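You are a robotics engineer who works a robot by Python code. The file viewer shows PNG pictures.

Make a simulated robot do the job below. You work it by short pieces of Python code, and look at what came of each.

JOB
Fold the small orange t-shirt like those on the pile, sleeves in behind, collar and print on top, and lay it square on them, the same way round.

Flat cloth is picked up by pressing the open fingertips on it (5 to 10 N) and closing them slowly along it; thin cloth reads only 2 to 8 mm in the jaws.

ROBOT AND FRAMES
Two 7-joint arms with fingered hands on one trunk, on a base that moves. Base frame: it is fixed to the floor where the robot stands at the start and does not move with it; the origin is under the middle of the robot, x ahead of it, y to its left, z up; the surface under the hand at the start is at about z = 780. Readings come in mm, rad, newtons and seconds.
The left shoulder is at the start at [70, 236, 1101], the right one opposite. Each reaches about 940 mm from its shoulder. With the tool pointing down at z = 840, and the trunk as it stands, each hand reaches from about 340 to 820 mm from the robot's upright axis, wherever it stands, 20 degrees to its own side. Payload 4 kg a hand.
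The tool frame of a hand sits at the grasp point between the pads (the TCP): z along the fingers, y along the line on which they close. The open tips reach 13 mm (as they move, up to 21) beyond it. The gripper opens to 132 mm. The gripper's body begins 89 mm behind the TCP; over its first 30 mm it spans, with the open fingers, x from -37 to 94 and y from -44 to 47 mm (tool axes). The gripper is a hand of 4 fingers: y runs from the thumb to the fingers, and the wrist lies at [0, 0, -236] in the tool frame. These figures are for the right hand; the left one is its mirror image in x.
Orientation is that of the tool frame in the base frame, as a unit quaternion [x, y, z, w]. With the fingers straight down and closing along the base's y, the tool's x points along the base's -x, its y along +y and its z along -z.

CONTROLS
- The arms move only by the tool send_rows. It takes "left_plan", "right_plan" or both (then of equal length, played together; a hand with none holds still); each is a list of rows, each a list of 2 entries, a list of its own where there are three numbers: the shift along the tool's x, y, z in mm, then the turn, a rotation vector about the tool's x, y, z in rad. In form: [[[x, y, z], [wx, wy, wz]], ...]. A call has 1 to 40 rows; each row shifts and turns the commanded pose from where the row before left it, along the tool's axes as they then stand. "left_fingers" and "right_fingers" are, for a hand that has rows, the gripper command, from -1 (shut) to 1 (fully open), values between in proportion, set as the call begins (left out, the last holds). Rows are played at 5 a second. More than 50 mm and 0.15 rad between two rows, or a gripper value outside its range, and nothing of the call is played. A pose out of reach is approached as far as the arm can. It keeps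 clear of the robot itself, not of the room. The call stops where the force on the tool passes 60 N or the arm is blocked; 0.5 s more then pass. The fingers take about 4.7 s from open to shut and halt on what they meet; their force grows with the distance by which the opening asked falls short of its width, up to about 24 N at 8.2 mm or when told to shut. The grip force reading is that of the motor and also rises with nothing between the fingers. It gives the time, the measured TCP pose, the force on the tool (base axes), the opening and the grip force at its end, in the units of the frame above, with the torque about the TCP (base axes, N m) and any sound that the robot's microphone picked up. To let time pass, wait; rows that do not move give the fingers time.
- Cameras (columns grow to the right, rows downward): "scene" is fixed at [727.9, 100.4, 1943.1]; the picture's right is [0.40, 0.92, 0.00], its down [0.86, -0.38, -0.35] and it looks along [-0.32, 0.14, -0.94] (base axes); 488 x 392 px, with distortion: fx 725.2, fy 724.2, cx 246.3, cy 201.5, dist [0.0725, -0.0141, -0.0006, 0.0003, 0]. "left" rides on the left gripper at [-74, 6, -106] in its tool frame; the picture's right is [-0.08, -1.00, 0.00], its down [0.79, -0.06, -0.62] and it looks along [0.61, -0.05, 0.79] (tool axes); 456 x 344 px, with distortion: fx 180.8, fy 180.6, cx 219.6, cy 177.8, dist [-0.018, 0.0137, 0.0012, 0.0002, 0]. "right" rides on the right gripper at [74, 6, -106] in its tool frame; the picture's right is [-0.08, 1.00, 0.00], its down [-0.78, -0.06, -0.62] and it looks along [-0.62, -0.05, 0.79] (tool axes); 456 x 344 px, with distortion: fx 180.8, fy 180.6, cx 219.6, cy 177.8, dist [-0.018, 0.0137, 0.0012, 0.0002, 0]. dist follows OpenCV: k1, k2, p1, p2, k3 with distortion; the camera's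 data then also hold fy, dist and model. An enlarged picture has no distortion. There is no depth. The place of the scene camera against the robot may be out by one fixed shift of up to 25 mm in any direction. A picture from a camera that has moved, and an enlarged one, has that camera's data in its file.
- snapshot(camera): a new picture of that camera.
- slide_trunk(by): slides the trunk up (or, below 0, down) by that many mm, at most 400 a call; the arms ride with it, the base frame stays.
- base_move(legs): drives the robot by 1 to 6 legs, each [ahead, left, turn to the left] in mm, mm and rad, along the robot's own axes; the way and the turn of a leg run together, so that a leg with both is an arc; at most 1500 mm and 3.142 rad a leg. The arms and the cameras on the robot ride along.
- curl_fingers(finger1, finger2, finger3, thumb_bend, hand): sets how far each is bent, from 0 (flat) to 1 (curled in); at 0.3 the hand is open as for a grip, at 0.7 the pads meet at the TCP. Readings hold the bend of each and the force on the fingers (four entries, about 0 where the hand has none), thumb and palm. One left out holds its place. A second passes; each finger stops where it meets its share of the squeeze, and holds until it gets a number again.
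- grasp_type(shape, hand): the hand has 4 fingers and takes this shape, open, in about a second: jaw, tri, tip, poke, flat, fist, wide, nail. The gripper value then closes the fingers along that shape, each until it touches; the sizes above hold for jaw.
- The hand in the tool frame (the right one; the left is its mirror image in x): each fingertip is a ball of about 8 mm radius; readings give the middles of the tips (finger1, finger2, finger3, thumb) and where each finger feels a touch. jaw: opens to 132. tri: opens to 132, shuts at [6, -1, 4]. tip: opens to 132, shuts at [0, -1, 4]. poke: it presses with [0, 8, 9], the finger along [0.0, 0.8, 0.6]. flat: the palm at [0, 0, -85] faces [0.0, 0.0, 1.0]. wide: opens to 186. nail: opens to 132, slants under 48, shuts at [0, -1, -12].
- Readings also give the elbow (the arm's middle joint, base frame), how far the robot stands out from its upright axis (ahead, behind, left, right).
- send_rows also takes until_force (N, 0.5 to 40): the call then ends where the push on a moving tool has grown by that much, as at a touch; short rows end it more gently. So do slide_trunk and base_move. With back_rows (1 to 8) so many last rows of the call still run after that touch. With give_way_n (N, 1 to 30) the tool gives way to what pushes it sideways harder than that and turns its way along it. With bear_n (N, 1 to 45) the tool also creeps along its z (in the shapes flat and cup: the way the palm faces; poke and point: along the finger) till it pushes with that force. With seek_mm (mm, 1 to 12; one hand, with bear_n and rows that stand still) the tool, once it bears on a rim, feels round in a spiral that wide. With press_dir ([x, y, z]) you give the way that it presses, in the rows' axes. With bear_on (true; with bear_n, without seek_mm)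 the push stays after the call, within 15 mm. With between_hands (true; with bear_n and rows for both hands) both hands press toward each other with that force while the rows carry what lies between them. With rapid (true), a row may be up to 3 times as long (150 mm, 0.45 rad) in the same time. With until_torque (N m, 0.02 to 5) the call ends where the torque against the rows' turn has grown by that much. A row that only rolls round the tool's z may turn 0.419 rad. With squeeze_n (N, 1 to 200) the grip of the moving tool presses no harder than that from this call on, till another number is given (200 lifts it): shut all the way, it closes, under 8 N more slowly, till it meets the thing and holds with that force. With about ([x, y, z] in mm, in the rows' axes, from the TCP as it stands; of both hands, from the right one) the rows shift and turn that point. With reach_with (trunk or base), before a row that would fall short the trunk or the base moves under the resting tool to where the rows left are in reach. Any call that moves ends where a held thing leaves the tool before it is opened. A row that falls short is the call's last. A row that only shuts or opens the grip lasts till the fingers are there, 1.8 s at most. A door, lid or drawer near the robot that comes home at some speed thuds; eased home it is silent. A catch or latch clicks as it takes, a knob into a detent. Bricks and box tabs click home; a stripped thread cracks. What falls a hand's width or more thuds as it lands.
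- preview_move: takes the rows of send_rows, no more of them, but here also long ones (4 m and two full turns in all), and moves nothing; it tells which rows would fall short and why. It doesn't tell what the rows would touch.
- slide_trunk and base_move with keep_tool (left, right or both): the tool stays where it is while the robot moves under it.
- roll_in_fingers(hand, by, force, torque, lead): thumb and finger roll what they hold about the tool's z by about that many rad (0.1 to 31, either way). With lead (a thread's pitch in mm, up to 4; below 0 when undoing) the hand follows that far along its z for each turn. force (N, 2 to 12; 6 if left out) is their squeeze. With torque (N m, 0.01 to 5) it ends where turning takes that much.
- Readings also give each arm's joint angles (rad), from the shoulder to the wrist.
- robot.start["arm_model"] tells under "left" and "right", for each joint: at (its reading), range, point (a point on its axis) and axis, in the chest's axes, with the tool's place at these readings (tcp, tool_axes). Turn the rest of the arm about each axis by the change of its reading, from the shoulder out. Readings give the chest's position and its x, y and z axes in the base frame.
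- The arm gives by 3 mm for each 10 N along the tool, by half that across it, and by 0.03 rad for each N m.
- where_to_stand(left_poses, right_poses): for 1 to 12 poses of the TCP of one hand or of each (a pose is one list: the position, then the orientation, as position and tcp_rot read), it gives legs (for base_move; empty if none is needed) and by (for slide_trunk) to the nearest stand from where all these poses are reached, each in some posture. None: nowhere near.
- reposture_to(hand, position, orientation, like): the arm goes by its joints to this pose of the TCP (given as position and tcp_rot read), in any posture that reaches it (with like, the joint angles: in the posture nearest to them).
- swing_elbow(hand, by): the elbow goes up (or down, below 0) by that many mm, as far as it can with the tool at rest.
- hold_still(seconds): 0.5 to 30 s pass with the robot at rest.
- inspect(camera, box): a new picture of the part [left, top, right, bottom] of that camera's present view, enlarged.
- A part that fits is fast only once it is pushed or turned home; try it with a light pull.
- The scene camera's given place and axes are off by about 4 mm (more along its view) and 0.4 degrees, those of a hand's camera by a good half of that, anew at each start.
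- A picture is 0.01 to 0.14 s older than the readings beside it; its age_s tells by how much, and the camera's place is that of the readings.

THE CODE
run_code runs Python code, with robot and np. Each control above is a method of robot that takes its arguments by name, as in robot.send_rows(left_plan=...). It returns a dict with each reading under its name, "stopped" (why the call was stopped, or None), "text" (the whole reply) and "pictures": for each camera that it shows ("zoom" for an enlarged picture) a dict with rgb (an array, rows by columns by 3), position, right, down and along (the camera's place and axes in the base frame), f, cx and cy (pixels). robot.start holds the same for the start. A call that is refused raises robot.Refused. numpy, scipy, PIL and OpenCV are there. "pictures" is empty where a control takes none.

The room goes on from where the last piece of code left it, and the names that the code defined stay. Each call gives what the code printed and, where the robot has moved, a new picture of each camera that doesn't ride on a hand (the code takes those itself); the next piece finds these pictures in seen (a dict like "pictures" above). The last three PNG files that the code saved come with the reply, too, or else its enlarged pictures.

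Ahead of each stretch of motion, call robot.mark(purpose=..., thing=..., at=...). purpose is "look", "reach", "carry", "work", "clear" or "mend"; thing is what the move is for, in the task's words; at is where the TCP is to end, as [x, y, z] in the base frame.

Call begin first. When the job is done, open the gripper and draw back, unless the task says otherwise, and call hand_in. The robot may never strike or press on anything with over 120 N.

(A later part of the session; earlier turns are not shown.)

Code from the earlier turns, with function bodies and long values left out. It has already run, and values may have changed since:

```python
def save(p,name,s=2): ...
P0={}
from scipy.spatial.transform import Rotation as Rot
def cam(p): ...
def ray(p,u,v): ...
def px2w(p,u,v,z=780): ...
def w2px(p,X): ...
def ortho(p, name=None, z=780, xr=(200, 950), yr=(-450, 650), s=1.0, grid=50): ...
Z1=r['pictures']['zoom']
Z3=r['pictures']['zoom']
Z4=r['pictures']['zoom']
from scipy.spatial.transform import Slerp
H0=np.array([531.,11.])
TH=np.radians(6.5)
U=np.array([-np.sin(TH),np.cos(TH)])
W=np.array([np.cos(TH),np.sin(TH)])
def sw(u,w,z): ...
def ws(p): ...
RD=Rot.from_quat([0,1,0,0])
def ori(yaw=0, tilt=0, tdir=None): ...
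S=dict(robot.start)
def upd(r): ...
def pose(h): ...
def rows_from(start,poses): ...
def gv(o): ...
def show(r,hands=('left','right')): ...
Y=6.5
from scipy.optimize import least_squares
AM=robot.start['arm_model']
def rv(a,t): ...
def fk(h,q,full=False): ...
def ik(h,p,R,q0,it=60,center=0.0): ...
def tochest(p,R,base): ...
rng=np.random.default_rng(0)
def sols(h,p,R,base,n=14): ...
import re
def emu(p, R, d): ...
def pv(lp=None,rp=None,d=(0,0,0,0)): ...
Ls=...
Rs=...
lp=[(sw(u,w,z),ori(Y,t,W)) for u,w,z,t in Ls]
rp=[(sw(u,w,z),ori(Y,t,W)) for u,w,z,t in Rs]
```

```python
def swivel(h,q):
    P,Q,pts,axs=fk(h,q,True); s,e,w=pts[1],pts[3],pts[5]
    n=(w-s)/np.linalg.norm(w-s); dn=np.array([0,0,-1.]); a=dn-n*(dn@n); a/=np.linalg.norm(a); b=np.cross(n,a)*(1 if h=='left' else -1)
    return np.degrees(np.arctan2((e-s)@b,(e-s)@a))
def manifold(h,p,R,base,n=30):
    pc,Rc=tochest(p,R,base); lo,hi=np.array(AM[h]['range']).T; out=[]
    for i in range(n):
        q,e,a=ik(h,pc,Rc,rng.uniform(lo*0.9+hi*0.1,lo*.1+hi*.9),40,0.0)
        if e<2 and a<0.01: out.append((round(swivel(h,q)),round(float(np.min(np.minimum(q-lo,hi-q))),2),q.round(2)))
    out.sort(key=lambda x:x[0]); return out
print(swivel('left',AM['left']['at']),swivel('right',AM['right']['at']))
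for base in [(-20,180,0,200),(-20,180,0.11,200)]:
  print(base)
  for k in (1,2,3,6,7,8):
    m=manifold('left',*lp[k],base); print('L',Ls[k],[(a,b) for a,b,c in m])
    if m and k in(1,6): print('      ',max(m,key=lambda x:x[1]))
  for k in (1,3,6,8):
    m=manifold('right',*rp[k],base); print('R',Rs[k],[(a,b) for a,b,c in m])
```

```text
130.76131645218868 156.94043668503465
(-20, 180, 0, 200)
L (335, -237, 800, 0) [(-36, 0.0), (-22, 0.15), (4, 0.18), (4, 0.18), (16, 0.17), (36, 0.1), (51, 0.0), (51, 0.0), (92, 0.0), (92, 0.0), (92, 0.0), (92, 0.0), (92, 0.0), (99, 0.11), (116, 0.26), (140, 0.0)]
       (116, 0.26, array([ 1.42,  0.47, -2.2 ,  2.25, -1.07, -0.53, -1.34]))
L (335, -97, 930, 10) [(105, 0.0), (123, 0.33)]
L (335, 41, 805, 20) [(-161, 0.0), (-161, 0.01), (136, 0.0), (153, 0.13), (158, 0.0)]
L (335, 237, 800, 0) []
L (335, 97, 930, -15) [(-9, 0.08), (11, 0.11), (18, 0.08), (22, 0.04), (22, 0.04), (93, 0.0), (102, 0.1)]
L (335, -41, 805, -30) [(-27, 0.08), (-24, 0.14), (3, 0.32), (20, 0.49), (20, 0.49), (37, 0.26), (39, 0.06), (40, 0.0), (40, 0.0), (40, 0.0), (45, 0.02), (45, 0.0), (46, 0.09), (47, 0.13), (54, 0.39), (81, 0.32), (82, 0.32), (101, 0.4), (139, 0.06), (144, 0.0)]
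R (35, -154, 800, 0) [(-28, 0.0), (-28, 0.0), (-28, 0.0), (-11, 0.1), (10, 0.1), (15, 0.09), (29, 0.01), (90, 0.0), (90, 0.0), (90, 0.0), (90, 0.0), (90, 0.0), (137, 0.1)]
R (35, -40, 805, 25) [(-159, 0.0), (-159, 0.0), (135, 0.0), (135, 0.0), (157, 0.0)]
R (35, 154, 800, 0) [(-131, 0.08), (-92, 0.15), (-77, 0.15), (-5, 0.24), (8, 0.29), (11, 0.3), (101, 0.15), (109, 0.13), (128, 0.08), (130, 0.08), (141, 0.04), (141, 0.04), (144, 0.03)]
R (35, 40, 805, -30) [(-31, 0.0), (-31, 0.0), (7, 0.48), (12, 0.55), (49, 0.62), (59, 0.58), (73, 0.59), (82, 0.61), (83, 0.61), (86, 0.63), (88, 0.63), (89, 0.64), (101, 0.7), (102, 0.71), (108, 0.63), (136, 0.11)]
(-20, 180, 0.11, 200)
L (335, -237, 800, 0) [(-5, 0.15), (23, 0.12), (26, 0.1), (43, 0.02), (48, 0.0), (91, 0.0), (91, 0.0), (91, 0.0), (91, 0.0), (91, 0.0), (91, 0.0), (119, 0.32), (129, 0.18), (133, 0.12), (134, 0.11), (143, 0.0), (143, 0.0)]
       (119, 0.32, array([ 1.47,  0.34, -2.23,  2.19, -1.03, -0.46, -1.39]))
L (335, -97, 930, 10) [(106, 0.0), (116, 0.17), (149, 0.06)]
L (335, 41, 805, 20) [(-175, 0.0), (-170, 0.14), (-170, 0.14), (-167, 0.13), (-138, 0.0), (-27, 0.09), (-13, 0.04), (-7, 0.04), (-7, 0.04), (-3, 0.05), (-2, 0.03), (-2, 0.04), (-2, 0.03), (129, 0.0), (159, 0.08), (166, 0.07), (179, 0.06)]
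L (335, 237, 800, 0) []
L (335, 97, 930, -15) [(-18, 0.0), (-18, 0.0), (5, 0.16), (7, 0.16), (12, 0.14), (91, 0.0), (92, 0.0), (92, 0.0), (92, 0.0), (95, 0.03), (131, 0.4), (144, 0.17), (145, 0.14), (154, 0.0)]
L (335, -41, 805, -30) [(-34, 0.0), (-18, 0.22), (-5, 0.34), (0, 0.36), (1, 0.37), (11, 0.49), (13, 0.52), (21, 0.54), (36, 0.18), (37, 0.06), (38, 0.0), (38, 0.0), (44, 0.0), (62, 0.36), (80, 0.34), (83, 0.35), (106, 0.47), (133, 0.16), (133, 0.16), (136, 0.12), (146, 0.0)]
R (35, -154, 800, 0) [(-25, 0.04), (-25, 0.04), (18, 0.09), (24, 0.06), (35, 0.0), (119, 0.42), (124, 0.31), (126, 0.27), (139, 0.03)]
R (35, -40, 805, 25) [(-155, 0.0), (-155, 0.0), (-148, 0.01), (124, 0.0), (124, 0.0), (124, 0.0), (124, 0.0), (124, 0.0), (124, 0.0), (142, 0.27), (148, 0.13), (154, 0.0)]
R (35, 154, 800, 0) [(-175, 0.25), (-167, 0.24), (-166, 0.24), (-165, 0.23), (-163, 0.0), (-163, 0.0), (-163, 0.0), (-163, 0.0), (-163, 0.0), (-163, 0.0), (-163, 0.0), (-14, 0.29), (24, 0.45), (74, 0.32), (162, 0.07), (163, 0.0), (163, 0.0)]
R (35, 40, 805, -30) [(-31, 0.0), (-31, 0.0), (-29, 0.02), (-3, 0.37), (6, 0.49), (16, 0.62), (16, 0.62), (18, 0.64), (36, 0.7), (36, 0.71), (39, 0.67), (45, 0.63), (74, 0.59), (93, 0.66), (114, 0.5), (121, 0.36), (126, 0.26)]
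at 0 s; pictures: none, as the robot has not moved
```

```python
def short(t): return re.sub(r'\(1 is at the shoulder\)|another posture of the arm reaches the last pose|with reach_with the robot looks for a place from which the rows are in reach|hand would fall short','',t)
Ls=[(335,-237,860,0),(335,-237,800,0),(335,-190,900,5),(335,-97,930,12),(335,0,890,20),(335,41,805,25)]
Rs=[(35,-154,860,0),(35,-154,800,0),(35,-135,840,5),(35,-97,855,12),(35,-60,840,20),(35,-40,805,30)]
lp=[(sw(u,w,z),ori(Y,t,W)) for u,w,z,t in Ls]; rp=[(sw(u,w,z),ori(Y,t,W)) for u,w,z,t in Rs]
for d in [(-20,180,0.11,300),(-20,180,0,300),(-80,180,0.11,250),(-120,180,0.11,150),(-120,180,0.11,250),(-180,180,0.11,100)]:
    Rb=Rot.from_euler('z',d[2])
    for via in ([420,400,830],[480,300,900]):
        v=Rb.apply([via[0],via[1],via[2]])+np.array([d[0],d[1],0]); v[2]=900
        print(d,via,short(pv([(v,ori(Y))]+lp,None,d)))
    print('    R',short(pv(None,rp,d)))
```

```text
(-20, 180, 0.11, 300) [420, 400, 830] left : row 2, 3, 4, 5, 6, 7 (row 2: joint 1, 2 at its end ; short by 312.0 mm and 0.0 rad; the last pose is in reach with the trunk moved by -150.0 mm; )
(-20, 180, 0.11, 300) [480, 300, 900] left : row 1, 2, 3, 4, 5, 6, 7 (row 1: joint 1, 2 at its end ; short by 43.0 mm and 0.0 rad; the last pose is in reach with the trunk moved by -150.0 mm; )
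    R every row is in reach
(-20, 180, 0, 300) [420, 400, 830] left : row 2, 3, 4, 5, 6, 7 (row 2: joint 1, 2 at its end ; short by 291.0 mm and 0.0 rad; ; )
(-20, 180, 0, 300) [480, 300, 900] left : row 1, 2, 3, 4, 5, 6, 7 (row 1: joint 1, 2 at its end ; short by 43.0 mm and 0.017 rad; ; )
    R right : row 6 (row 6: joint 3 at its end ; short by 13.0 mm and 0.052 rad; ; )
(-80, 180, 0.11, 250) [420, 400, 830] left : row 2, 3, 4, 5, 6, 7 (row 2: joint 1, 2 at its end ; short by 185.0 mm and 0.0 rad; the last pose is in reach with the trunk moved by -100.0 mm; )
(-80, 180, 0.11, 250) [480, 300, 900] left : row 2, 3, 4, 5, 6, 7 (row 2: joint 1, 2 at its end ; short by 241.0 mm and 0.0 rad; the last pose is in reach with the trunk moved by -100.0 mm; )
    R right : row 6 (row 6: joint 3 at its end ; short by 16.0 mm and 0.07 rad; ; )
(-120, 180, 0.11, 150) [420, 400, 830] left : row 2, 3, 4, 5, 6, 7 (row 2: joint 1, 2 at its end ; short by 89.0 mm and 0.0 rad; no clear posture reaches the last pose from here; it does with the base 100.0 mm ahead and 0.0 to the left; it does with the tool turned by [0.0, -0.524, 0.0] rad about the base axes; )
(-120, 180, 0.11, 150) [480, 300, 900] left : row 2, 3, 4, 5, 6, 7 (row 2: joint 1, 2 at its end ; short by 100.0 mm and 0.0 rad; no clear posture reaches the last pose from here; it does with the base 100.0 mm ahead and 0.0 to the left; it does with the tool turned by [0.0, -0.524, 0.0] rad about the base axes; )
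    R right : row 6 (row 6: joint 3 at its end ; short by 23.0 mm and 0.105 rad; ; )
(-120, 180, 0.11, 250) [420, 400, 830] left : row 2, 3, 4, 5, 6, 7 (row 2: joint 1, 2 at its end ; short by 189.0 mm and 0.0 rad; no clear posture reaches the last pose from here; it does with the base 71.0 mm ahead and -71.0 to the left and the trunk moved by -150.0; )
(-120, 180, 0.11, 250) [480, 300, 900] left : row 2, 3, 4, 5, 6, 7 (row 2: joint 1, 2 at its end ; short by 227.0 mm and 0.0 rad; no clear posture reaches the last pose from here; it does with the base 71.0 mm ahead and -71.0 to the left and the trunk moved by -150.0; )
    R right : row 6 (row 6: joint 3 at its end ; short by 34.0 mm and 0.14 rad; the last pose is in reach with the trunk moved by -50.0 mm; )
(-180, 180, 0.11, 100) [420, 400, 830] left : row 2, 3, 4, 5, 6, 7 (row 2: joint 1, 2 at its end ; short by 76.0 mm and 0.0 rad; no clear posture reaches the last pose from here; it does with the base 200.0 mm ahead and 0.0 to the left and the trunk moved by -300.0; )
(-180, 180, 0.11, 100) [480, 300, 900] left : row 2, 3, 4, 5, 6, 7 (row 2: joint 1, 2 at its end ; short by 81.0 mm and 0.0 rad; no clear posture reaches the last pose from here; it does with the base 200.0 mm ahead and 0.0 to the left and the trunk moved by -300.0; )
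    R right : row 5, 6 (row 5: joint 3, 5 at its end ; short by 9.0 mm and 0.035 rad; the last pose is in reach with the trunk moved by -50.0 mm; )
at 0 s; pictures: scene
```

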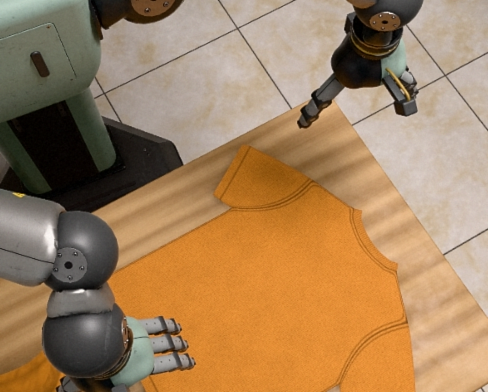

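```python
def dens(poses,step=40,ang=0.15):
    out=[poses[0]]
    for b in poses[1:]:
        a=out[-1]; n=int(max(1,np.ceil(np.linalg.norm(b[0]-a[0])/step),np.ceil((a[1].inv()*b[1]).magnitude()/ang)))
        sl=Slerp([0,1],Rot.concatenate([a[1],b[1]]))
        out+= [(a[0]+(b[0]-a[0])*i/n,sl(i/n)) for i in range(1,n+1)]
    return out
def track(h,q,seq,verbose=False):
    # seq: list of (p,R,base)
    lo,hi=np.array(AM[h]['range']).T
    cp=[tochest(*s) for s in seq]; res=[]; prev=None
    for c in cp:
        worst=0;mg=9
        for pc,Rc in (dens([prev,c])[1:] if prev else [c]):
            q,e,a=ik(h,pc,Rc,q,12,0.15); worst=max(worst,e+300*a); mg=min(mg,np.min(np.minimum(q-lo,hi-q)))
        prev=c; res.append((round(worst),round(float(mg),2),round(swivel(h,q))))
        if verbose: print(res[-1],q.round(2))
    return res,q
Lf=[(335,41,880,10),(335,237,860,0),(335,237,800,0),(335,97,930,-15),(335,-41,805,-30)]
Rf=[(35,-40,880,10),(35,154,860,0),(35,154,800,0),(35,97,855,-15),(35,40,805,-30)]
mk=lambda L,b:[(sw(u,w,z),ori(Y,t,W),b) for u,w,z,t in L]
for b1,b2 in [((-15,150,0.11,300),(-15,150,0.11,80)),((-10,120,0.05,300),(-10,120,0.05,120)),((0,120,0,280),(0,120,0,140))]:
    print(b1,b2)
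    for q0 in ([1.42,0.47,-2.2,2.0,-1.07,-0.53,-1.34],[0.0,0.4,-0.2,2.0,0.5,-1.7,1.3]):
        q,e,a=ik('left',*tochest(*mk(Ls,b1)[0]),q0,80,0.2)
        print(' L',q.round(2),track('left',q,mk(Ls,b1)+mk(Lf,b2))[0])
    print(' R',track('right',np.array(AM['right']['at']),[(*pose('right'),(0,0,0,0))]+mk(Rs,b1)+mk(Rf,b2))[0])
```

```text
(-15, 150, 0.11, 300) (-15, 150, 0.11, 80)
 L [ 1.15  0.58 -1.97  2.11 -1.18 -0.62 -1.66] [(0, 0.29, 102), (0, 0.35, 98), (0, 0.23, 106), (0, 0.25, 116), (0, 0.25, 139), (327, 0.0, 167), (189, 0.0, 136), (278, 0.0, 174), (317, 0.0, 176), (0, 0.0, 124), (0, 0.27, 120)]
 L [-0.29  0.34 -0.65  2.15  0.55 -1.74  1.75] [(0, 0.27, 12), (0, 0.36, 4), (0, 0.03, 12), (81, 0.0, 3), (64, 0.0, -1), (7, 0.08, 176), (974, 0.0, 136), (278, 0.0, 174), (317, 0.0, 176), (0, 0.0, 124), (0, 0.27, 120)]
 R [(0, 0.25, 158), (0, 0.27, 112), (0, 0.43, 107), (0, 0.31, 106), (0, 0.25, 112), (0, 0.21, 122), (40, 0.0, 179), (0, 0.17, 127), (0, 0.23, 144), (0, 0.25, 142), (0, 0.27, 118), (0, 0.35, 113)]
(-10, 120, 0.05, 300) (-10, 120, 0.05, 120)
 L [ 1.07  0.76 -1.91  2.17 -1.16 -0.67 -1.75] [(0, 0.3, 103), (0, 0.38, 100), (0, 0.21, 106), (0, 0.23, 115), (0, 0.25, 134), (229, 0.0, 175), (41, 0.0, 130), (188, 0.0, -179), (244, 0.0, -177), (0, 0.19, 119), (0, 0.29, 112)]
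 L [-0.41  0.34 -0.5   2.2   0.62 -1.71  1.61] [(0, 0.3, 14), (0, 0.39, 3), (0, 0.03, 15), (89, 0.0, 5), (76, 0.0, 0), (0, 0.04, -6), (190, 0.0, 2), (128, 0.0, -2), (0, 0.36, -4), (37, 0.0, 7), (1, 0.0, 20)]
 R [(0, 0.25, 158), (0, 0.27, 111), (0, 0.41, 106), (0, 0.3, 106), (0, 0.26, 112), (0, 0.21, 124), (168, 0.0, 170), (0, 0.14, 126), (0, 0.25, 154), (0, 0.27, 165), (0, 0.12, 107), (0, 0.29, 106)]
(0, 120, 0, 280) (0, 120, 0, 140)
 L [ 1.11  0.82 -1.94  2.27 -1.19 -0.69 -1.65] [(0, 0.24, 105), (0, 0.33, 101), (0, 0.2, 107), (0, 0.21, 115), (0, 0.24, 129), (19, 0.0, -179), (0, 0.21, 127), (29, 0.0, -175), (113, 0.0, -172), (0, 0.25, 116), (0, 0.27, 111)]
 L [-0.46  0.4  -0.5   2.3   0.66 -1.74  1.66] [(0, 0.22, 19), (0, 0.3, 8), (6, 0.0, 18), (129, 0.0, 5), (117, 0.0, 0), (28, 0.0, -3), (183, 0.0, 1), (125, 0.0, -1), (0, 0.33, -2), (28, 0.0, 6), (0, 0.03, 22)]
 R [(0, 0.25, 158), (0, 0.27, 113), (0, 0.39, 107), (0, 0.29, 107), (0, 0.25, 113), (0, 0.21, 125), (129, 0.0, 169), (0, 0.2, 126), (0, 0.27, 159), (0, 0.19, 176), (0, 0.1, 102), (0, 0.28, 101)]
at 0 s; pictures: none, as the robot has not moved
```

```python
r=robot.inspect(camera='left',box=[170,120,456,336]); save(r['pictures']['zoom'],'z6.png',2)
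r=robot.inspect(camera='scene',box=[0,60,220,237]); save(r['pictures']['zoom'],'z7.png',2)
for z in (100,200,300):
    print(z,[px2w(P0['scene'],u,v,z).round()[:2] for u,v in [(103,118),(172,142),(183,163),(123,160),(40,193)]])
print([ws(px2w(P0['scene'],u,v,780)).round() for u,v in [(335,98),(95,206),(487,315),(0,281)]])
q=lambda p,R:list(map(float,np.r_[p,R.as_quat()]))
print(robot.where_to_stand(left_poses=[q(sw(u,w,z),ori(Y,t,W)) for u,w,z,t in Ls[1:]+Lf[2:]],right_poses=[q(sw(u,w,z),ori(Y,t,W)) for u,w,z,t in Rs[1:]+Rf[2:]])['text'])
```

```text
100 [array([-302.,  109.]), array([-155.,  260.]), array([-83., 264.]), array([-158.,  115.]), array([-155., -124.])]
200 [array([-246.,  108.]), array([-107.,  251.]), array([-39., 255.]), array([-110.,  114.]), array([-107., -112.])]
300 [array([-190.,  108.]), array([-59., 242.]), array([  5., 246.]), array([-62., 114.]), array([ -59., -100.])]
[array([ 525., -266.]), array([  59., -295.]), array([522., 189.]), array([-131., -255.])]
legs: [[225.0, 0.0, 0.0]]
by: 300.0
at 0 s; pictures: scene, z6.png, z7.png
```

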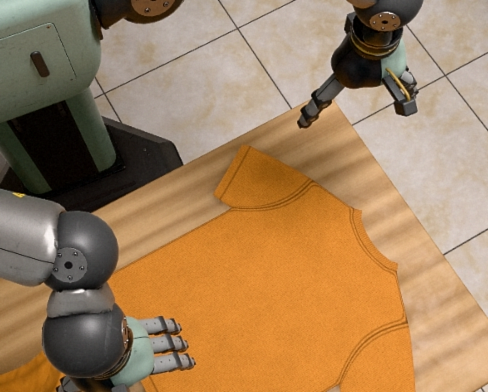

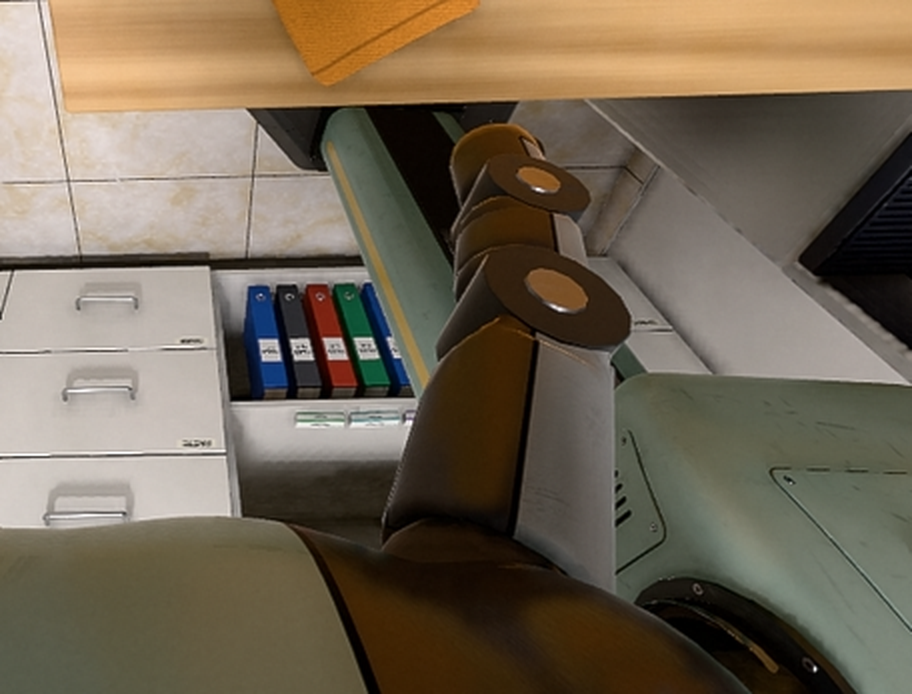

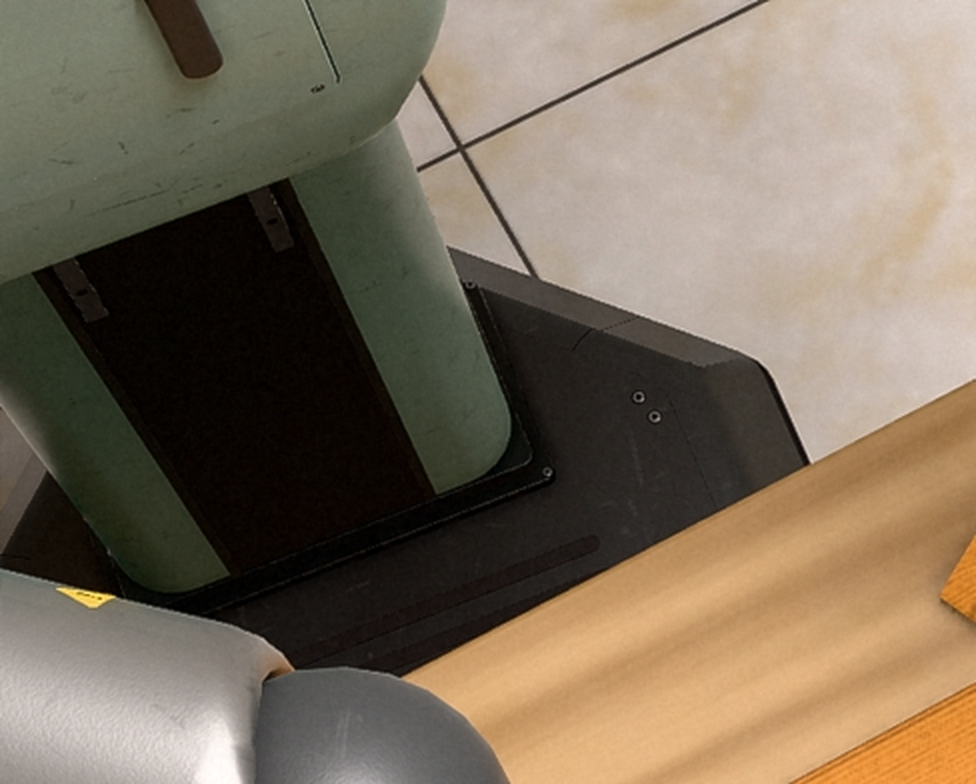

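```python
print('wall',[px2w(P0['right'],u,v,0).round() for u,v in [(153,203),(168,225),(175,238)]],[px2w(P0['left'],u,v,0).round() for u,v in [(365,167),(357,196)]])
for bz in (230,280,330):
    b=(0,0,0,bz)
    q,e,a=ik('left',*tochest(*mk(Ls,b)[0]),[1.42,0.47,-2.2,2.0,-1.07,-0.53,-1.34],80,0.2)
    print(bz,' L',q.round(2),track('left',q,mk(Ls,b))[0])
    print('    R',short(pv(None,rp,b)))
```

```text
wall [array([1611., -669.,    0.]), array([1934., -617.,    0.]), array([2162., -600.,    0.])] [array([-272., -744.,    0.]), array([-574., -853.,    0.])]
230  L [ 1.1   1.34 -1.78  2.39 -1.15 -0.55 -2.08] [(0, 0.12, 116), (0, 0.2, 118), (0, 0.11, 110), (0, 0.09, 115), (0, 0.15, 134), (0, 0.02, 179)]
    R right : row 6 (row 6: joint 2, 3 at its end ; short by 16.0 mm and 0.07 rad; the last pose is in reach with the trunk moved by -100.0 mm; )
280  L [ 0.93  1.28 -1.75  2.26 -1.   -0.61 -2.22] [(0, 0.26, 117), (0, 0.34, 118), (0, 0.21, 111), (0, 0.13, 114), (0, 0.17, 134), (128, 0.0, -175)]
    R right : row 6 (row 6: joint 2, 3 at its end ; short by 28.0 mm and 0.122 rad; the last pose is in reach with the trunk moved by -150.0 mm; )
330  L [ 0.83  1.22 -1.76  2.12 -0.85 -0.64 -2.35] [(0, 0.39, 118), (0, 0.48, 120), (0, 0.33, 112), (0, 0.18, 113), (0, 0.21, 136), (261, 0.0, -171)]
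    R right : row 6 (row 6: joint 2 at its end ; short by 40.0 mm and 0.175 rad; the last pose is in reach with the trunk moved by -200.0 mm; )
at 0 s; pictures: scene
```

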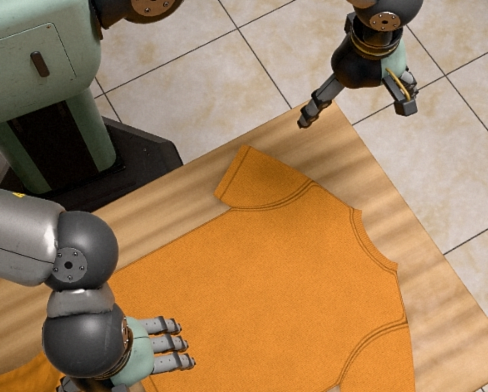

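```python
def ik2(h,p,R,q0,wprev=0.15):
    lo,hi=np.array(AM[h]['range']).T; Rm=R.as_matrix(); q0=np.clip(q0,lo+1e-4,hi-1e-4)
    def f(q):
        P,Q=fk(h,q); m=np.minimum(q-lo,hi-q)
        return np.r_[(P-p)/30,Rot.from_matrix(Q@Rm.T).as_rotvec()*10,0.5*np.maximum(0,0.5-m)**2,wprev*0.3*(q-q0)]
    def J(q):
        P,Q,pts,axs=fk(h,q,True); m=np.minimum(q-lo,hi-q); sg=np.where(q-lo<hi-q,1,-1)
        return np.vstack([np.cross(axs,P-pts).T/30,axs.T*10,np.diag(-np.maximum(0,0.5-m)*sg),wprev*0.3*np.eye(7)])
    q=least_squares(f,q0,J,bounds=(lo,hi),max_nfev=15).x
    P,Q=fk(h,q); return q,np.linalg.norm(p-P),np.linalg.norm(Rot.from_matrix(Rm@Q.T).as_rotvec())
def track(h,q,seq,verbose=False):
    lo,hi=np.array(AM[h]['range']).T
    cp=[tochest(*s) for s in seq]; res=[]; prev=None
    for c in cp:
        worst=0;mg=9
        for pc,Rc in (dens([prev,c],60,0.25)[1:] if prev else [c]*3):
            q,e,a=ik2(h,pc,Rc,q); worst=max(worst,e+300*a); mg=min(mg,np.min(np.minimum(q-lo,hi-q)))
        prev=c; res.append(f'{worst:.0f}/{mg:.2f}/{swivel(h,q):.0f}')
        if verbose: print(res[-1],q.round(2))
    return ' '.join(res),q
for b in [(60,170,0.11,200),(60,170,0.0,200),(80,150,0.11,240),(60,120,0.05,220),(30,170,0,170),(100,150,0.11,260)]:
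    q,e,a=ik('left',*tochest(*mk(Ls,b)[0]),[1.42,0.47,-2.2,2.0,-1.07,-0.53,-1.34],80,0.2)
    print(b,' L',q.round(2),track('left',q,mk(Ls+Lf,b))[0])
    print('    R',short(pv(None,[x[:2] for x in mk(Rs+Rf,b)],b)))
```

```text
(60, 170, 0.11, 200)  L [ 1.51  0.28 -2.19  2.51 -1.22 -0.54 -0.98] 2/0.00/117 0/0.16/112 0/0.05/121 0/0.19/125 0/0.36/132 0/0.31/141 0/0.36/130 0/0.33/158 1/0.09/-172 0/0.39/125 0/0.36/115
    R every row is in reach
(60, 170, 0.0, 200)  L [ 1.48  0.34 -2.22  2.51 -1.24 -0.61 -0.87] 20/0.00/104 0/0.11/111 7/0.00/111 0/0.11/123 0/0.36/130 0/0.34/137 0/0.37/127 0/0.38/141 0/0.40/147 0/0.40/124 0/0.30/118
    R every row is in reach
(80, 150, 0.11, 240)  L [ 1.32  0.41 -2.21  2.46 -1.25 -0.71 -1.12] 0/0.05/115 0/0.23/104 0/0.07/119 0/0.19/123 0/0.37/130 0/0.33/139 0/0.38/127 0/0.38/147 1/0.22/-180 0/0.42/122 0/0.38/107
    R every row is in reach
(60, 120, 0.05, 220)  L [ 1.35  0.64 -2.17  2.51 -1.26 -0.69 -1.24] 8/0.00/109 0/0.15/109 0/0.02/121 0/0.15/123 0/0.35/131 0/0.32/140 0/0.36/128 0/0.38/148 0/0.29/176 0/0.42/121 0/0.34/110
    R every row is in reach
(30, 170, 0, 170)  L [ 1.61  0.42 -2.15  2.51 -1.22 -0.45 -0.94] 26/0.00/106 0/0.07/116 1/0.00/121 0/0.15/125 0/0.34/133 0/0.30/141 0/0.35/130 0/0.32/156 1/0.21/-177 0/0.40/125 0/0.30/122
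    R every row is in reach
(100, 150, 0.11, 260)  L [ 1.22  0.41 -2.23  2.43 -1.27 -0.8  -1.13] 0/0.08/110 0/0.27/97 0/0.07/116 0/0.18/121 0/0.38/128 0/0.35/136 0/0.39/125 0/0.41/140 0/0.39/154 0/0.42/119 0/0.33/104
    R every row is in reach
at 0 s; pictures: scene
```

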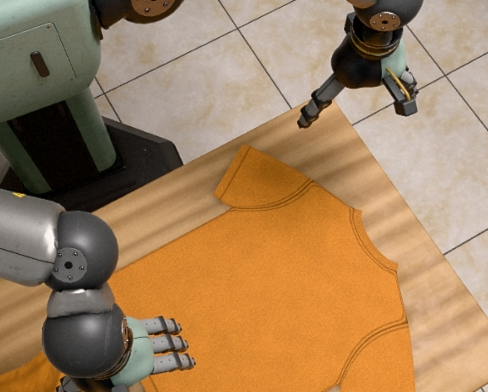

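```python
robot.mark(purpose='reach',thing='small orange t-shirt, near sleeve and hem corner',at=list(map(float,sw(335,-237,800))))
r=upd(robot.base_move(legs=[[50,165,0.05]])); print(r['stopped'],r['robot x, y, heading'],r['clock'])
PA=robot.snapshot(camera='right')['pictures']['right']; PB=robot.snapshot(camera='left')['pictures']['left']
if not r['stopped']:
    r=upd(robot.slide_trunk(by=280,keep_tool='both')); show(r); print(r['chest position'],r['trunk travel left (down, up)'])
save(PB,'pb.png'); ortho(PA,'oa.png')
```

```text
None [49.1, 164.3, 0.054] 2.1
t 6.9 stopped None
left pos [366.3, 625.2, 1042.3] uw [628.9 -94.1] F [0.1, -0.2, 0.1] w 131.8 g 0.0 ff [0.0, 0.0, 0.1, 0.1, 0.0, 0.0]
   tips [[-23.4, 73.5, 5.4], [0.0, 73.5, 5.5], [23.2, 73.4, 4.9], [-0.1, -75.7, 3.8]] q [-0.192, 1.96, -0.182, 2.244, -1.035, 0.068, -2.442] elb [141.0, 730.1, 1499.0]
right pos [605.3, 215.0, 1030.5] uw [194.3  96.9] F [0.0, 0.4, -0.2] w 131.8 g 0.0 ff [0.0, 0.0, 0.1, 0.0, 0.1, 0.1]
   tips [[22.1, 74.0, 5.5], [-0.3, 73.9, 4.8], [-23.4, 73.6, 4.9], [0.4, -75.2, 3.9]] q [1.894, -0.04, -2.22, 1.395, -0.965, 0.424, 1.468] elb [462.2, -9.8, 1472.9]
[51.5, 167.8, 1380.8] [-860.0, 80.0]
at 7 s; pictures: scene, pb.png, oa.png
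```

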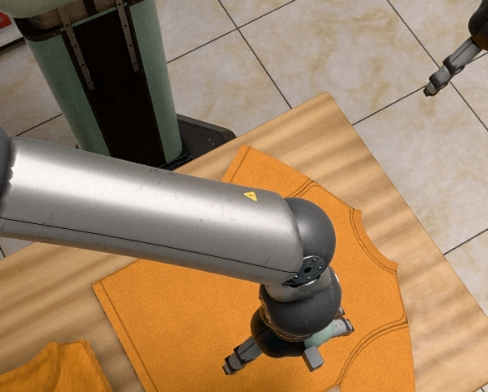

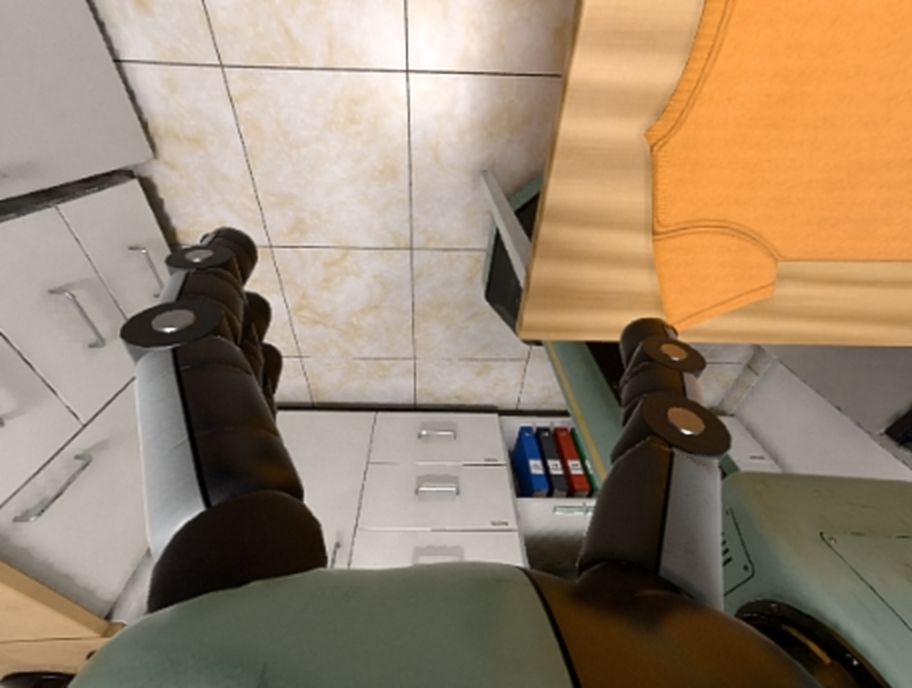

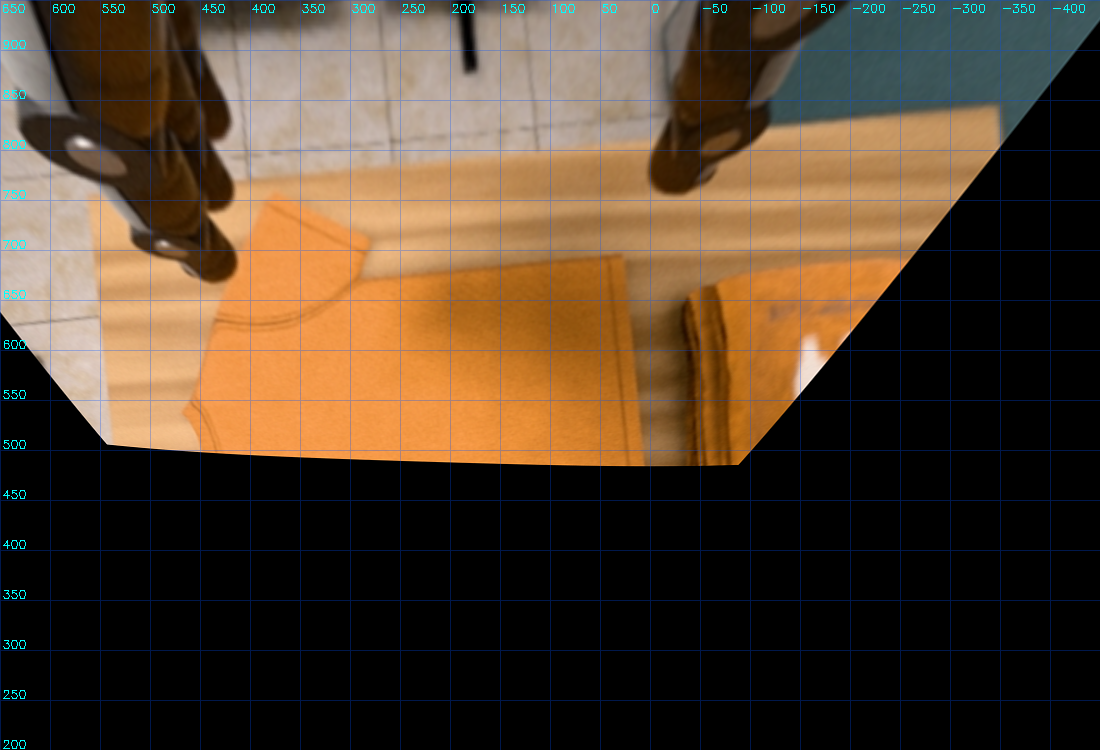

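```python
r=robot.inspect(camera='right',box=[0,0,130,130]); Z8=r['pictures']['zoom']; print(Z8['rgb'].shape); save(Z8,'z8.png',2)
r=robot.inspect(camera='scene',box=[0,272,150,392]); Z9=r['pictures']['zoom']; save(Z9,'z9.png',2)
save(Z1,'z1.png',2)
```

```text
(347, 456, 3)
at 7 s; pictures: z8.png, z9.png, z1.png
```

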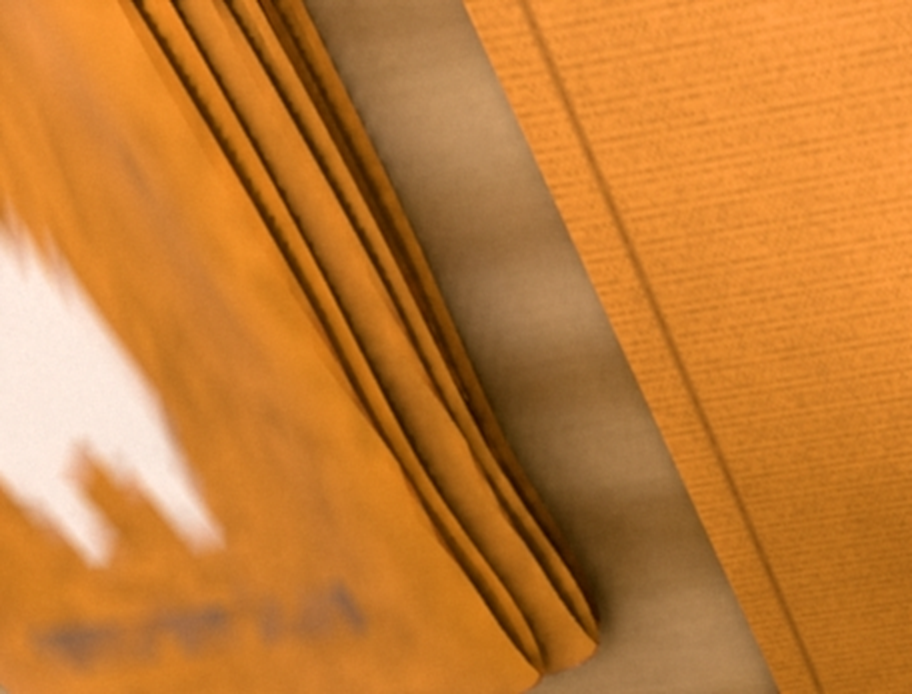

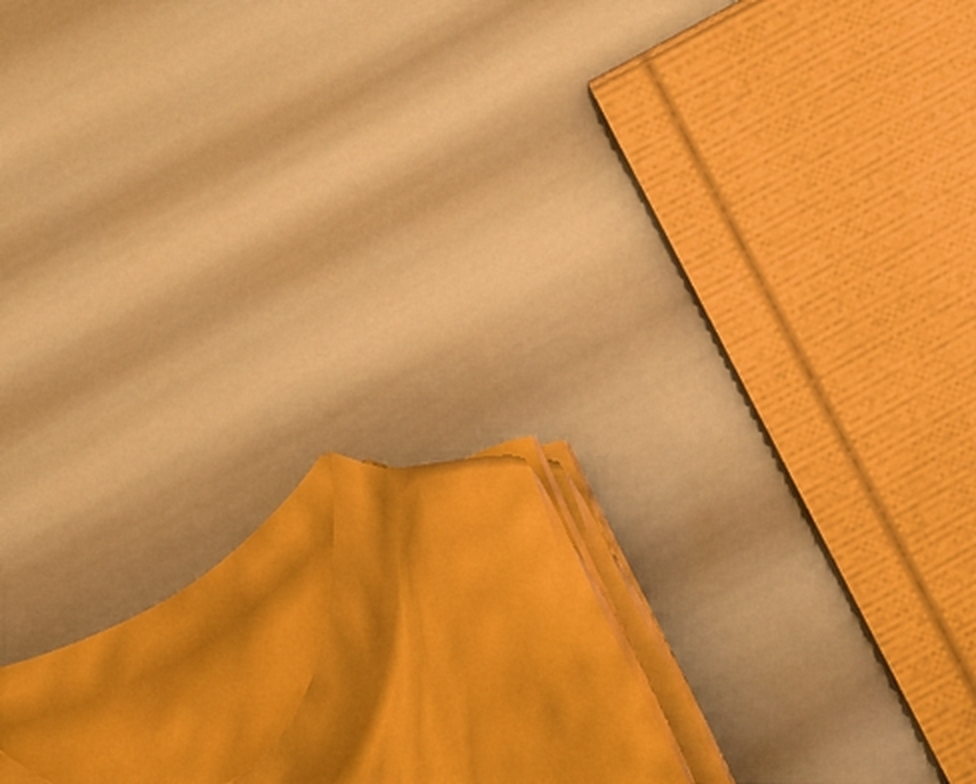

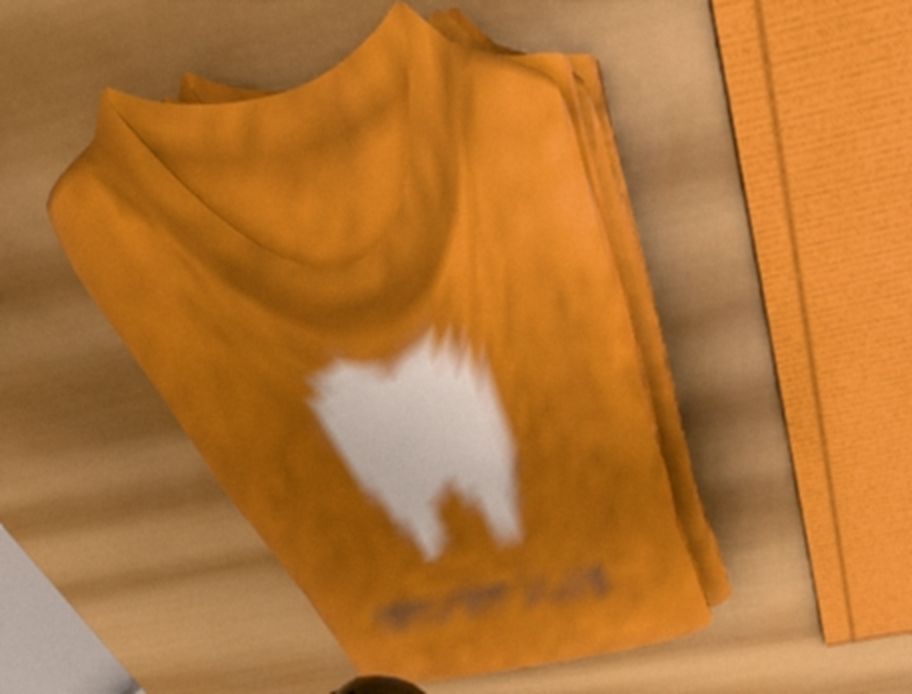

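```python
def tri(obs):
    A=np.zeros((3,3));b=np.zeros(3);L=[]
    for p,u,v in obs:
        o,w=ray(p,u,v); M=np.eye(3)-np.outer(w,w); A+=M;b+=M@o;L.append((o,M))
    X=np.linalg.solve(A,b); return X.round(1),[round(float(np.linalg.norm(M@(X-o))),1) for o,M in L]
print('root L',tri([(Z1,256,272),(Z8,105,274)]))
print('root R',tri([(Z1,217,280),(Z8,50,283)]))
print('notch',tri([(Z1,226,243),(Z8,42,222)]))
print('top corner',tri([(Z1,355,310),(Z8,271,337)]))
print('lower corner',tri([(Z1,364,298),(Z8,299,323)]))
print('hem far',tri([(P0['right'],229.5,153.5),(PA,*[float(x) for x in w2px(PA,[696,28,780])])]))
q=px2w(Z9,294,41,783); print('hem near',q,ws(q))
print('collar tip',tri([(Z1,200,1),(Z9,165,226)]))
for z in (820,835):
    print(z,[px2w(Z1,u,v,z).round()[:2] for u,v in [(200,1),(54,44),(24,100),(280,42),(355,310),(178,340),(160,130)]])
ortho(Z1,'oz1.png',z=828,xr=(380,760),yr=(-320,60),s=2.5)
print('leg',px2w(PB,242,86,0))
```

```text
root L (array([ 604.7, -100.1,  836.3]), [0.2, 0.2])
root R (array([ 608.1, -134.6,  838.5]), [0.0, 0.0])
notch (array([ 577.1, -115.7,  837.2]), [1.3, 1.3])
top corner (array([648., -22., 834.]), [1.0, 1.0])
lower corner (array([647.2, -14.9, 812.5]), [1.3, 1.3])
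hem far (array([693.3,  31. , 785.5]), [0.1, 0.1])
hem near [358.51976792 -14.74842703 783.        ] [  -6.05759584 -174.28630894]
collar tip (array([432.5, -95.2, 808.1]), [5.8, 5.8])
820 [array([439., -87.]), array([ 450., -188.]), array([ 476., -227.]), array([462., -44.]), array([657., -24.]), array([ 676., -208.]), array([ 501., -142.])]
835 [array([441., -82.]), array([ 452., -178.]), array([ 477., -215.]), array([463., -41.]), array([649., -22.]), array([ 667., -197.]), array([ 500., -134.])]
leg [239.2183918  473.00085111   0.        ]
at 7 s; pictures: oz1.png
```

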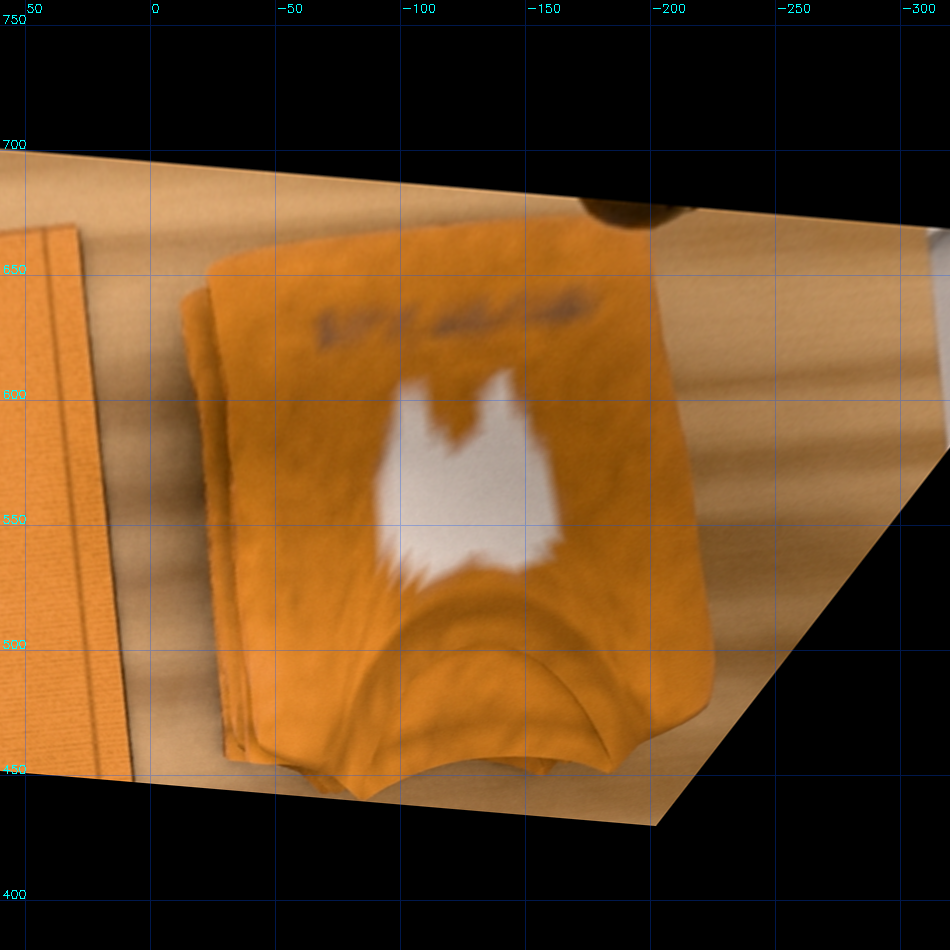

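```python
def curbase(): 
    b=S['robot x, y, heading']; return (b[0],b[1],b[2],S['chest position'][2]-1100.7)
pL=sw(320,-228,890)
q,e,a=ik2('left',*tochest(pL,ori(Y),curbase()),np.array([1.2,0.5,-2.1,2.2,-1.15,-0.6,-1.4]))
for i in range(4): q,e,a=ik2('left',*tochest(pL,ori(Y),curbase()),q)
print(q.round(2),e,a,swivel('left',q))
robot.mark(purpose='reach',thing='small orange t-shirt, near sleeve and hem corner',at=list(map(float,sw(320,-228,800))))
r=upd(robot.reposture_to(hand='left',position=list(map(float,pL)),orientation=list(map(float,ori(Y).as_quat())),like=list(map(float,q)))); show(r)
Ls=[(320,-228,800,0),(320,-190,900,5),(320,-90,930,15),(320,0,890,25),(320,42,805,35)]
Rs=[(40,-155,860,0),(40,-155,800,0),(50,-135,840,5),(50,-90,860,15),(50,-50,840,25),(50,-30,805,35)]
print(short(pv([x[:2] for x in mk(Ls,0)],None))); print(short(pv(None,[x[:2] for x in mk(Rs,0)])))
PB=robot.snapshot(camera='left')['pictures']['left']; save(PB,'pb.png')
```

```text
[ 1.39  0.36 -2.23  2.36 -1.14 -0.62 -1.16] 0.07095423101855572 0.00011209033961866752 113.95021693189751
t 11.5 stopped None
left pos [268.2, 302.7, 890.2] uw [ 319.6 -228.1] F [0.1, -0.3, 0.2] w 131.8 g 0.0 ff [0.1, 0.0, 0.0, 0.1, 0.1, 0.1]
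   tips [[-23.4, 73.5, 5.4], [0.0, 73.5, 5.5], [23.2, 73.4, 4.9], [-0.1, -75.7, 3.8]] q [1.382, 0.374, -2.208, 2.368, -1.161, -0.618, -1.162] elb [421.8, 523.9, 1299.9]
right pos [605.5, 214.3, 1031.4] uw [193.6  97. ] F [-0.1, 0.2, -0.3] w 131.8 g 0.0 ff [0.0, 0.0, 0.1, 0.0, 0.0, 0.0]
   tips [[22.1, 74.0, 5.5], [-0.3, 73.9, 4.8], [-23.4, 73.6, 4.9], [0.4, -75.2, 3.9]] q [1.897, -0.042, -2.218, 1.396, -0.967, 0.426, 1.47] elb [460.9, -9.1, 1473.9]
left : row 5 (row 5: the arm would meet the other arm; short by 77.0 mm and 0.14 rad; ; )
every row is in reach
at 12 s; pictures: scene, pb.png
```

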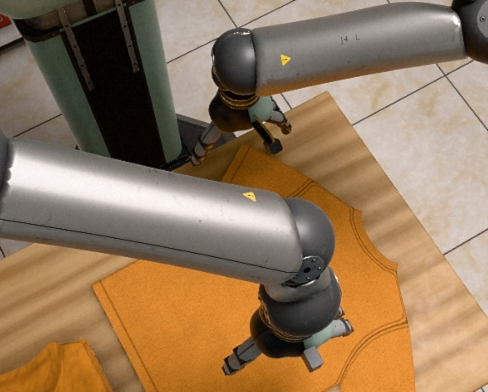

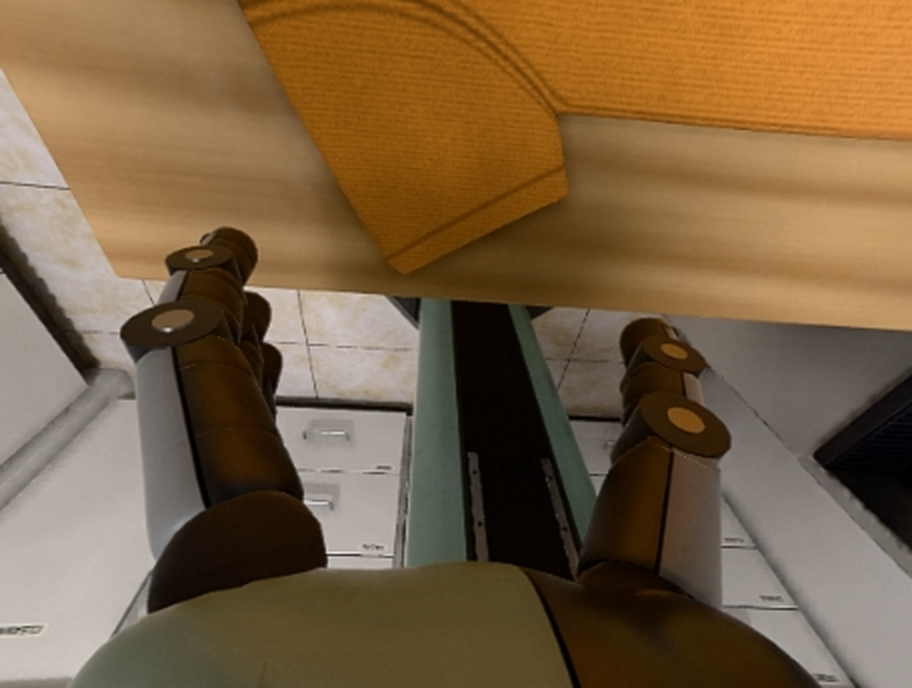

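```python
from scipy.interpolate import PchipInterpolator, CubicSpline
from scipy.spatial.transform import RotationSpline
def path(start,way,n,ease=0.5,tk=None):
    P=np.array([start[0]]+[w[0] for w in way]); Rs_=Rot.concatenate([start[1]]+[w[1] for w in way])
    if tk is None:
        d=np.linalg.norm(np.diff(P,axis=0),axis=1)+200*np.array([(Rs_[i].inv()*Rs_[i+1]).magnitude() for i in range(len(way))])+1e-3
        tk=np.r_[0,np.cumsum(d)]/d.sum()
    f=PchipInterpolator(tk,P); sl=Slerp(tk,Rs_)
    t=np.arange(1,n+1)/n; t=np.clip((1-ease)*t+ease*(3*t*t-2*t**3),0,1)
    return [(f(x),sl(x)) for x in t]
def plan(L=None,R=None,n=10,ease=0.5,tk=None):
    kw={}
    for h,w in (('left',L),('right',R)):
        if w is not None: kw[h+'_plan']=rows_from(pose(h),path(pose(h),w,n,ease,tk))
    return kw
def chk(kw):
    for k,v in kw.items():
        if k.endswith('plan'): print(k,'max step',round(max(np.linalg.norm(x[0]) for x in v),1),round(max(np.linalg.norm(x[1]) for x in v),3))
    t=robot.preview_move(**{k:v for k,v in kw.items() if k.endswith('plan')})['text']
    t=' | '.join(l for l in t.split('\n') if 'fingertips' not in l); print(t); return 'every row is in reach' in t
def snap(c): return robot.snapshot(camera=c)['pictures'][c]
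for nm,(u,v) in [('top',(202,137)),('low',(284,98)),('armpit',(279,56))]: print(nm,ws(px2w(PB,u,v,783)).round(1))
kw=plan([(sw(320,-228,818),ori(Y))],[(sw(70,-110,900),ori(Y)),(sw(38,-155,818),ori(Y))],n=16)
if chk(kw):
    r=upd(robot.send_rows(**kw,left_fingers=gv(40),right_fingers=gv(40))); show(r)
    PB=snap('left'); PA=snap('right'); save(PB,'pb.png'); save(PA,'pa.png')
```

```text
top [ 339.7 -256.8]
low [ 249.5 -202.3]
armpit [ 266.1 -164.3]
left_plan max step 5.6 0.001
right_plan max step 28.6 0.007
every row is in reach
t 15.9 stopped None
left pos [268.0, 302.7, 818.2] uw [ 319.6 -228.3] F [0.0, -0.1, 0.5] w 41.3 g 0.1 ff [0.0, 0.0, 0.0, 0.1, 0.1, 0.0]
   tips [[-22.6, 28.6, 4.7], [0.4, 27.9, 4.9], [22.6, 27.9, 5.0], [0.0, -29.1, 3.2]] q [1.185, 0.429, -2.218, 2.161, -1.042, -0.733, -1.433] elb [392.9, 541.1, 1240.9]
right pos [371.1, 31.5, 818.2] uw [  38.5 -156.6] F [-0.2, 0.0, -0.1] w 39.0 g 0.0 ff [0.0, 0.0, 0.1, 0.1, 0.1, 0.0]
   tips [[22.8, 27.7, 5.0], [-0.2, 27.8, 5.6], [-23.3, 27.7, 4.6], [0.1, -30.0, 4.1]] q [1.293, 0.543, -2.18, 2.025, -0.958, -0.529, 1.335] elb [432.0, -208.2, 1277.7]
at 16 s; pictures: scene, pb.png, pa.png
```

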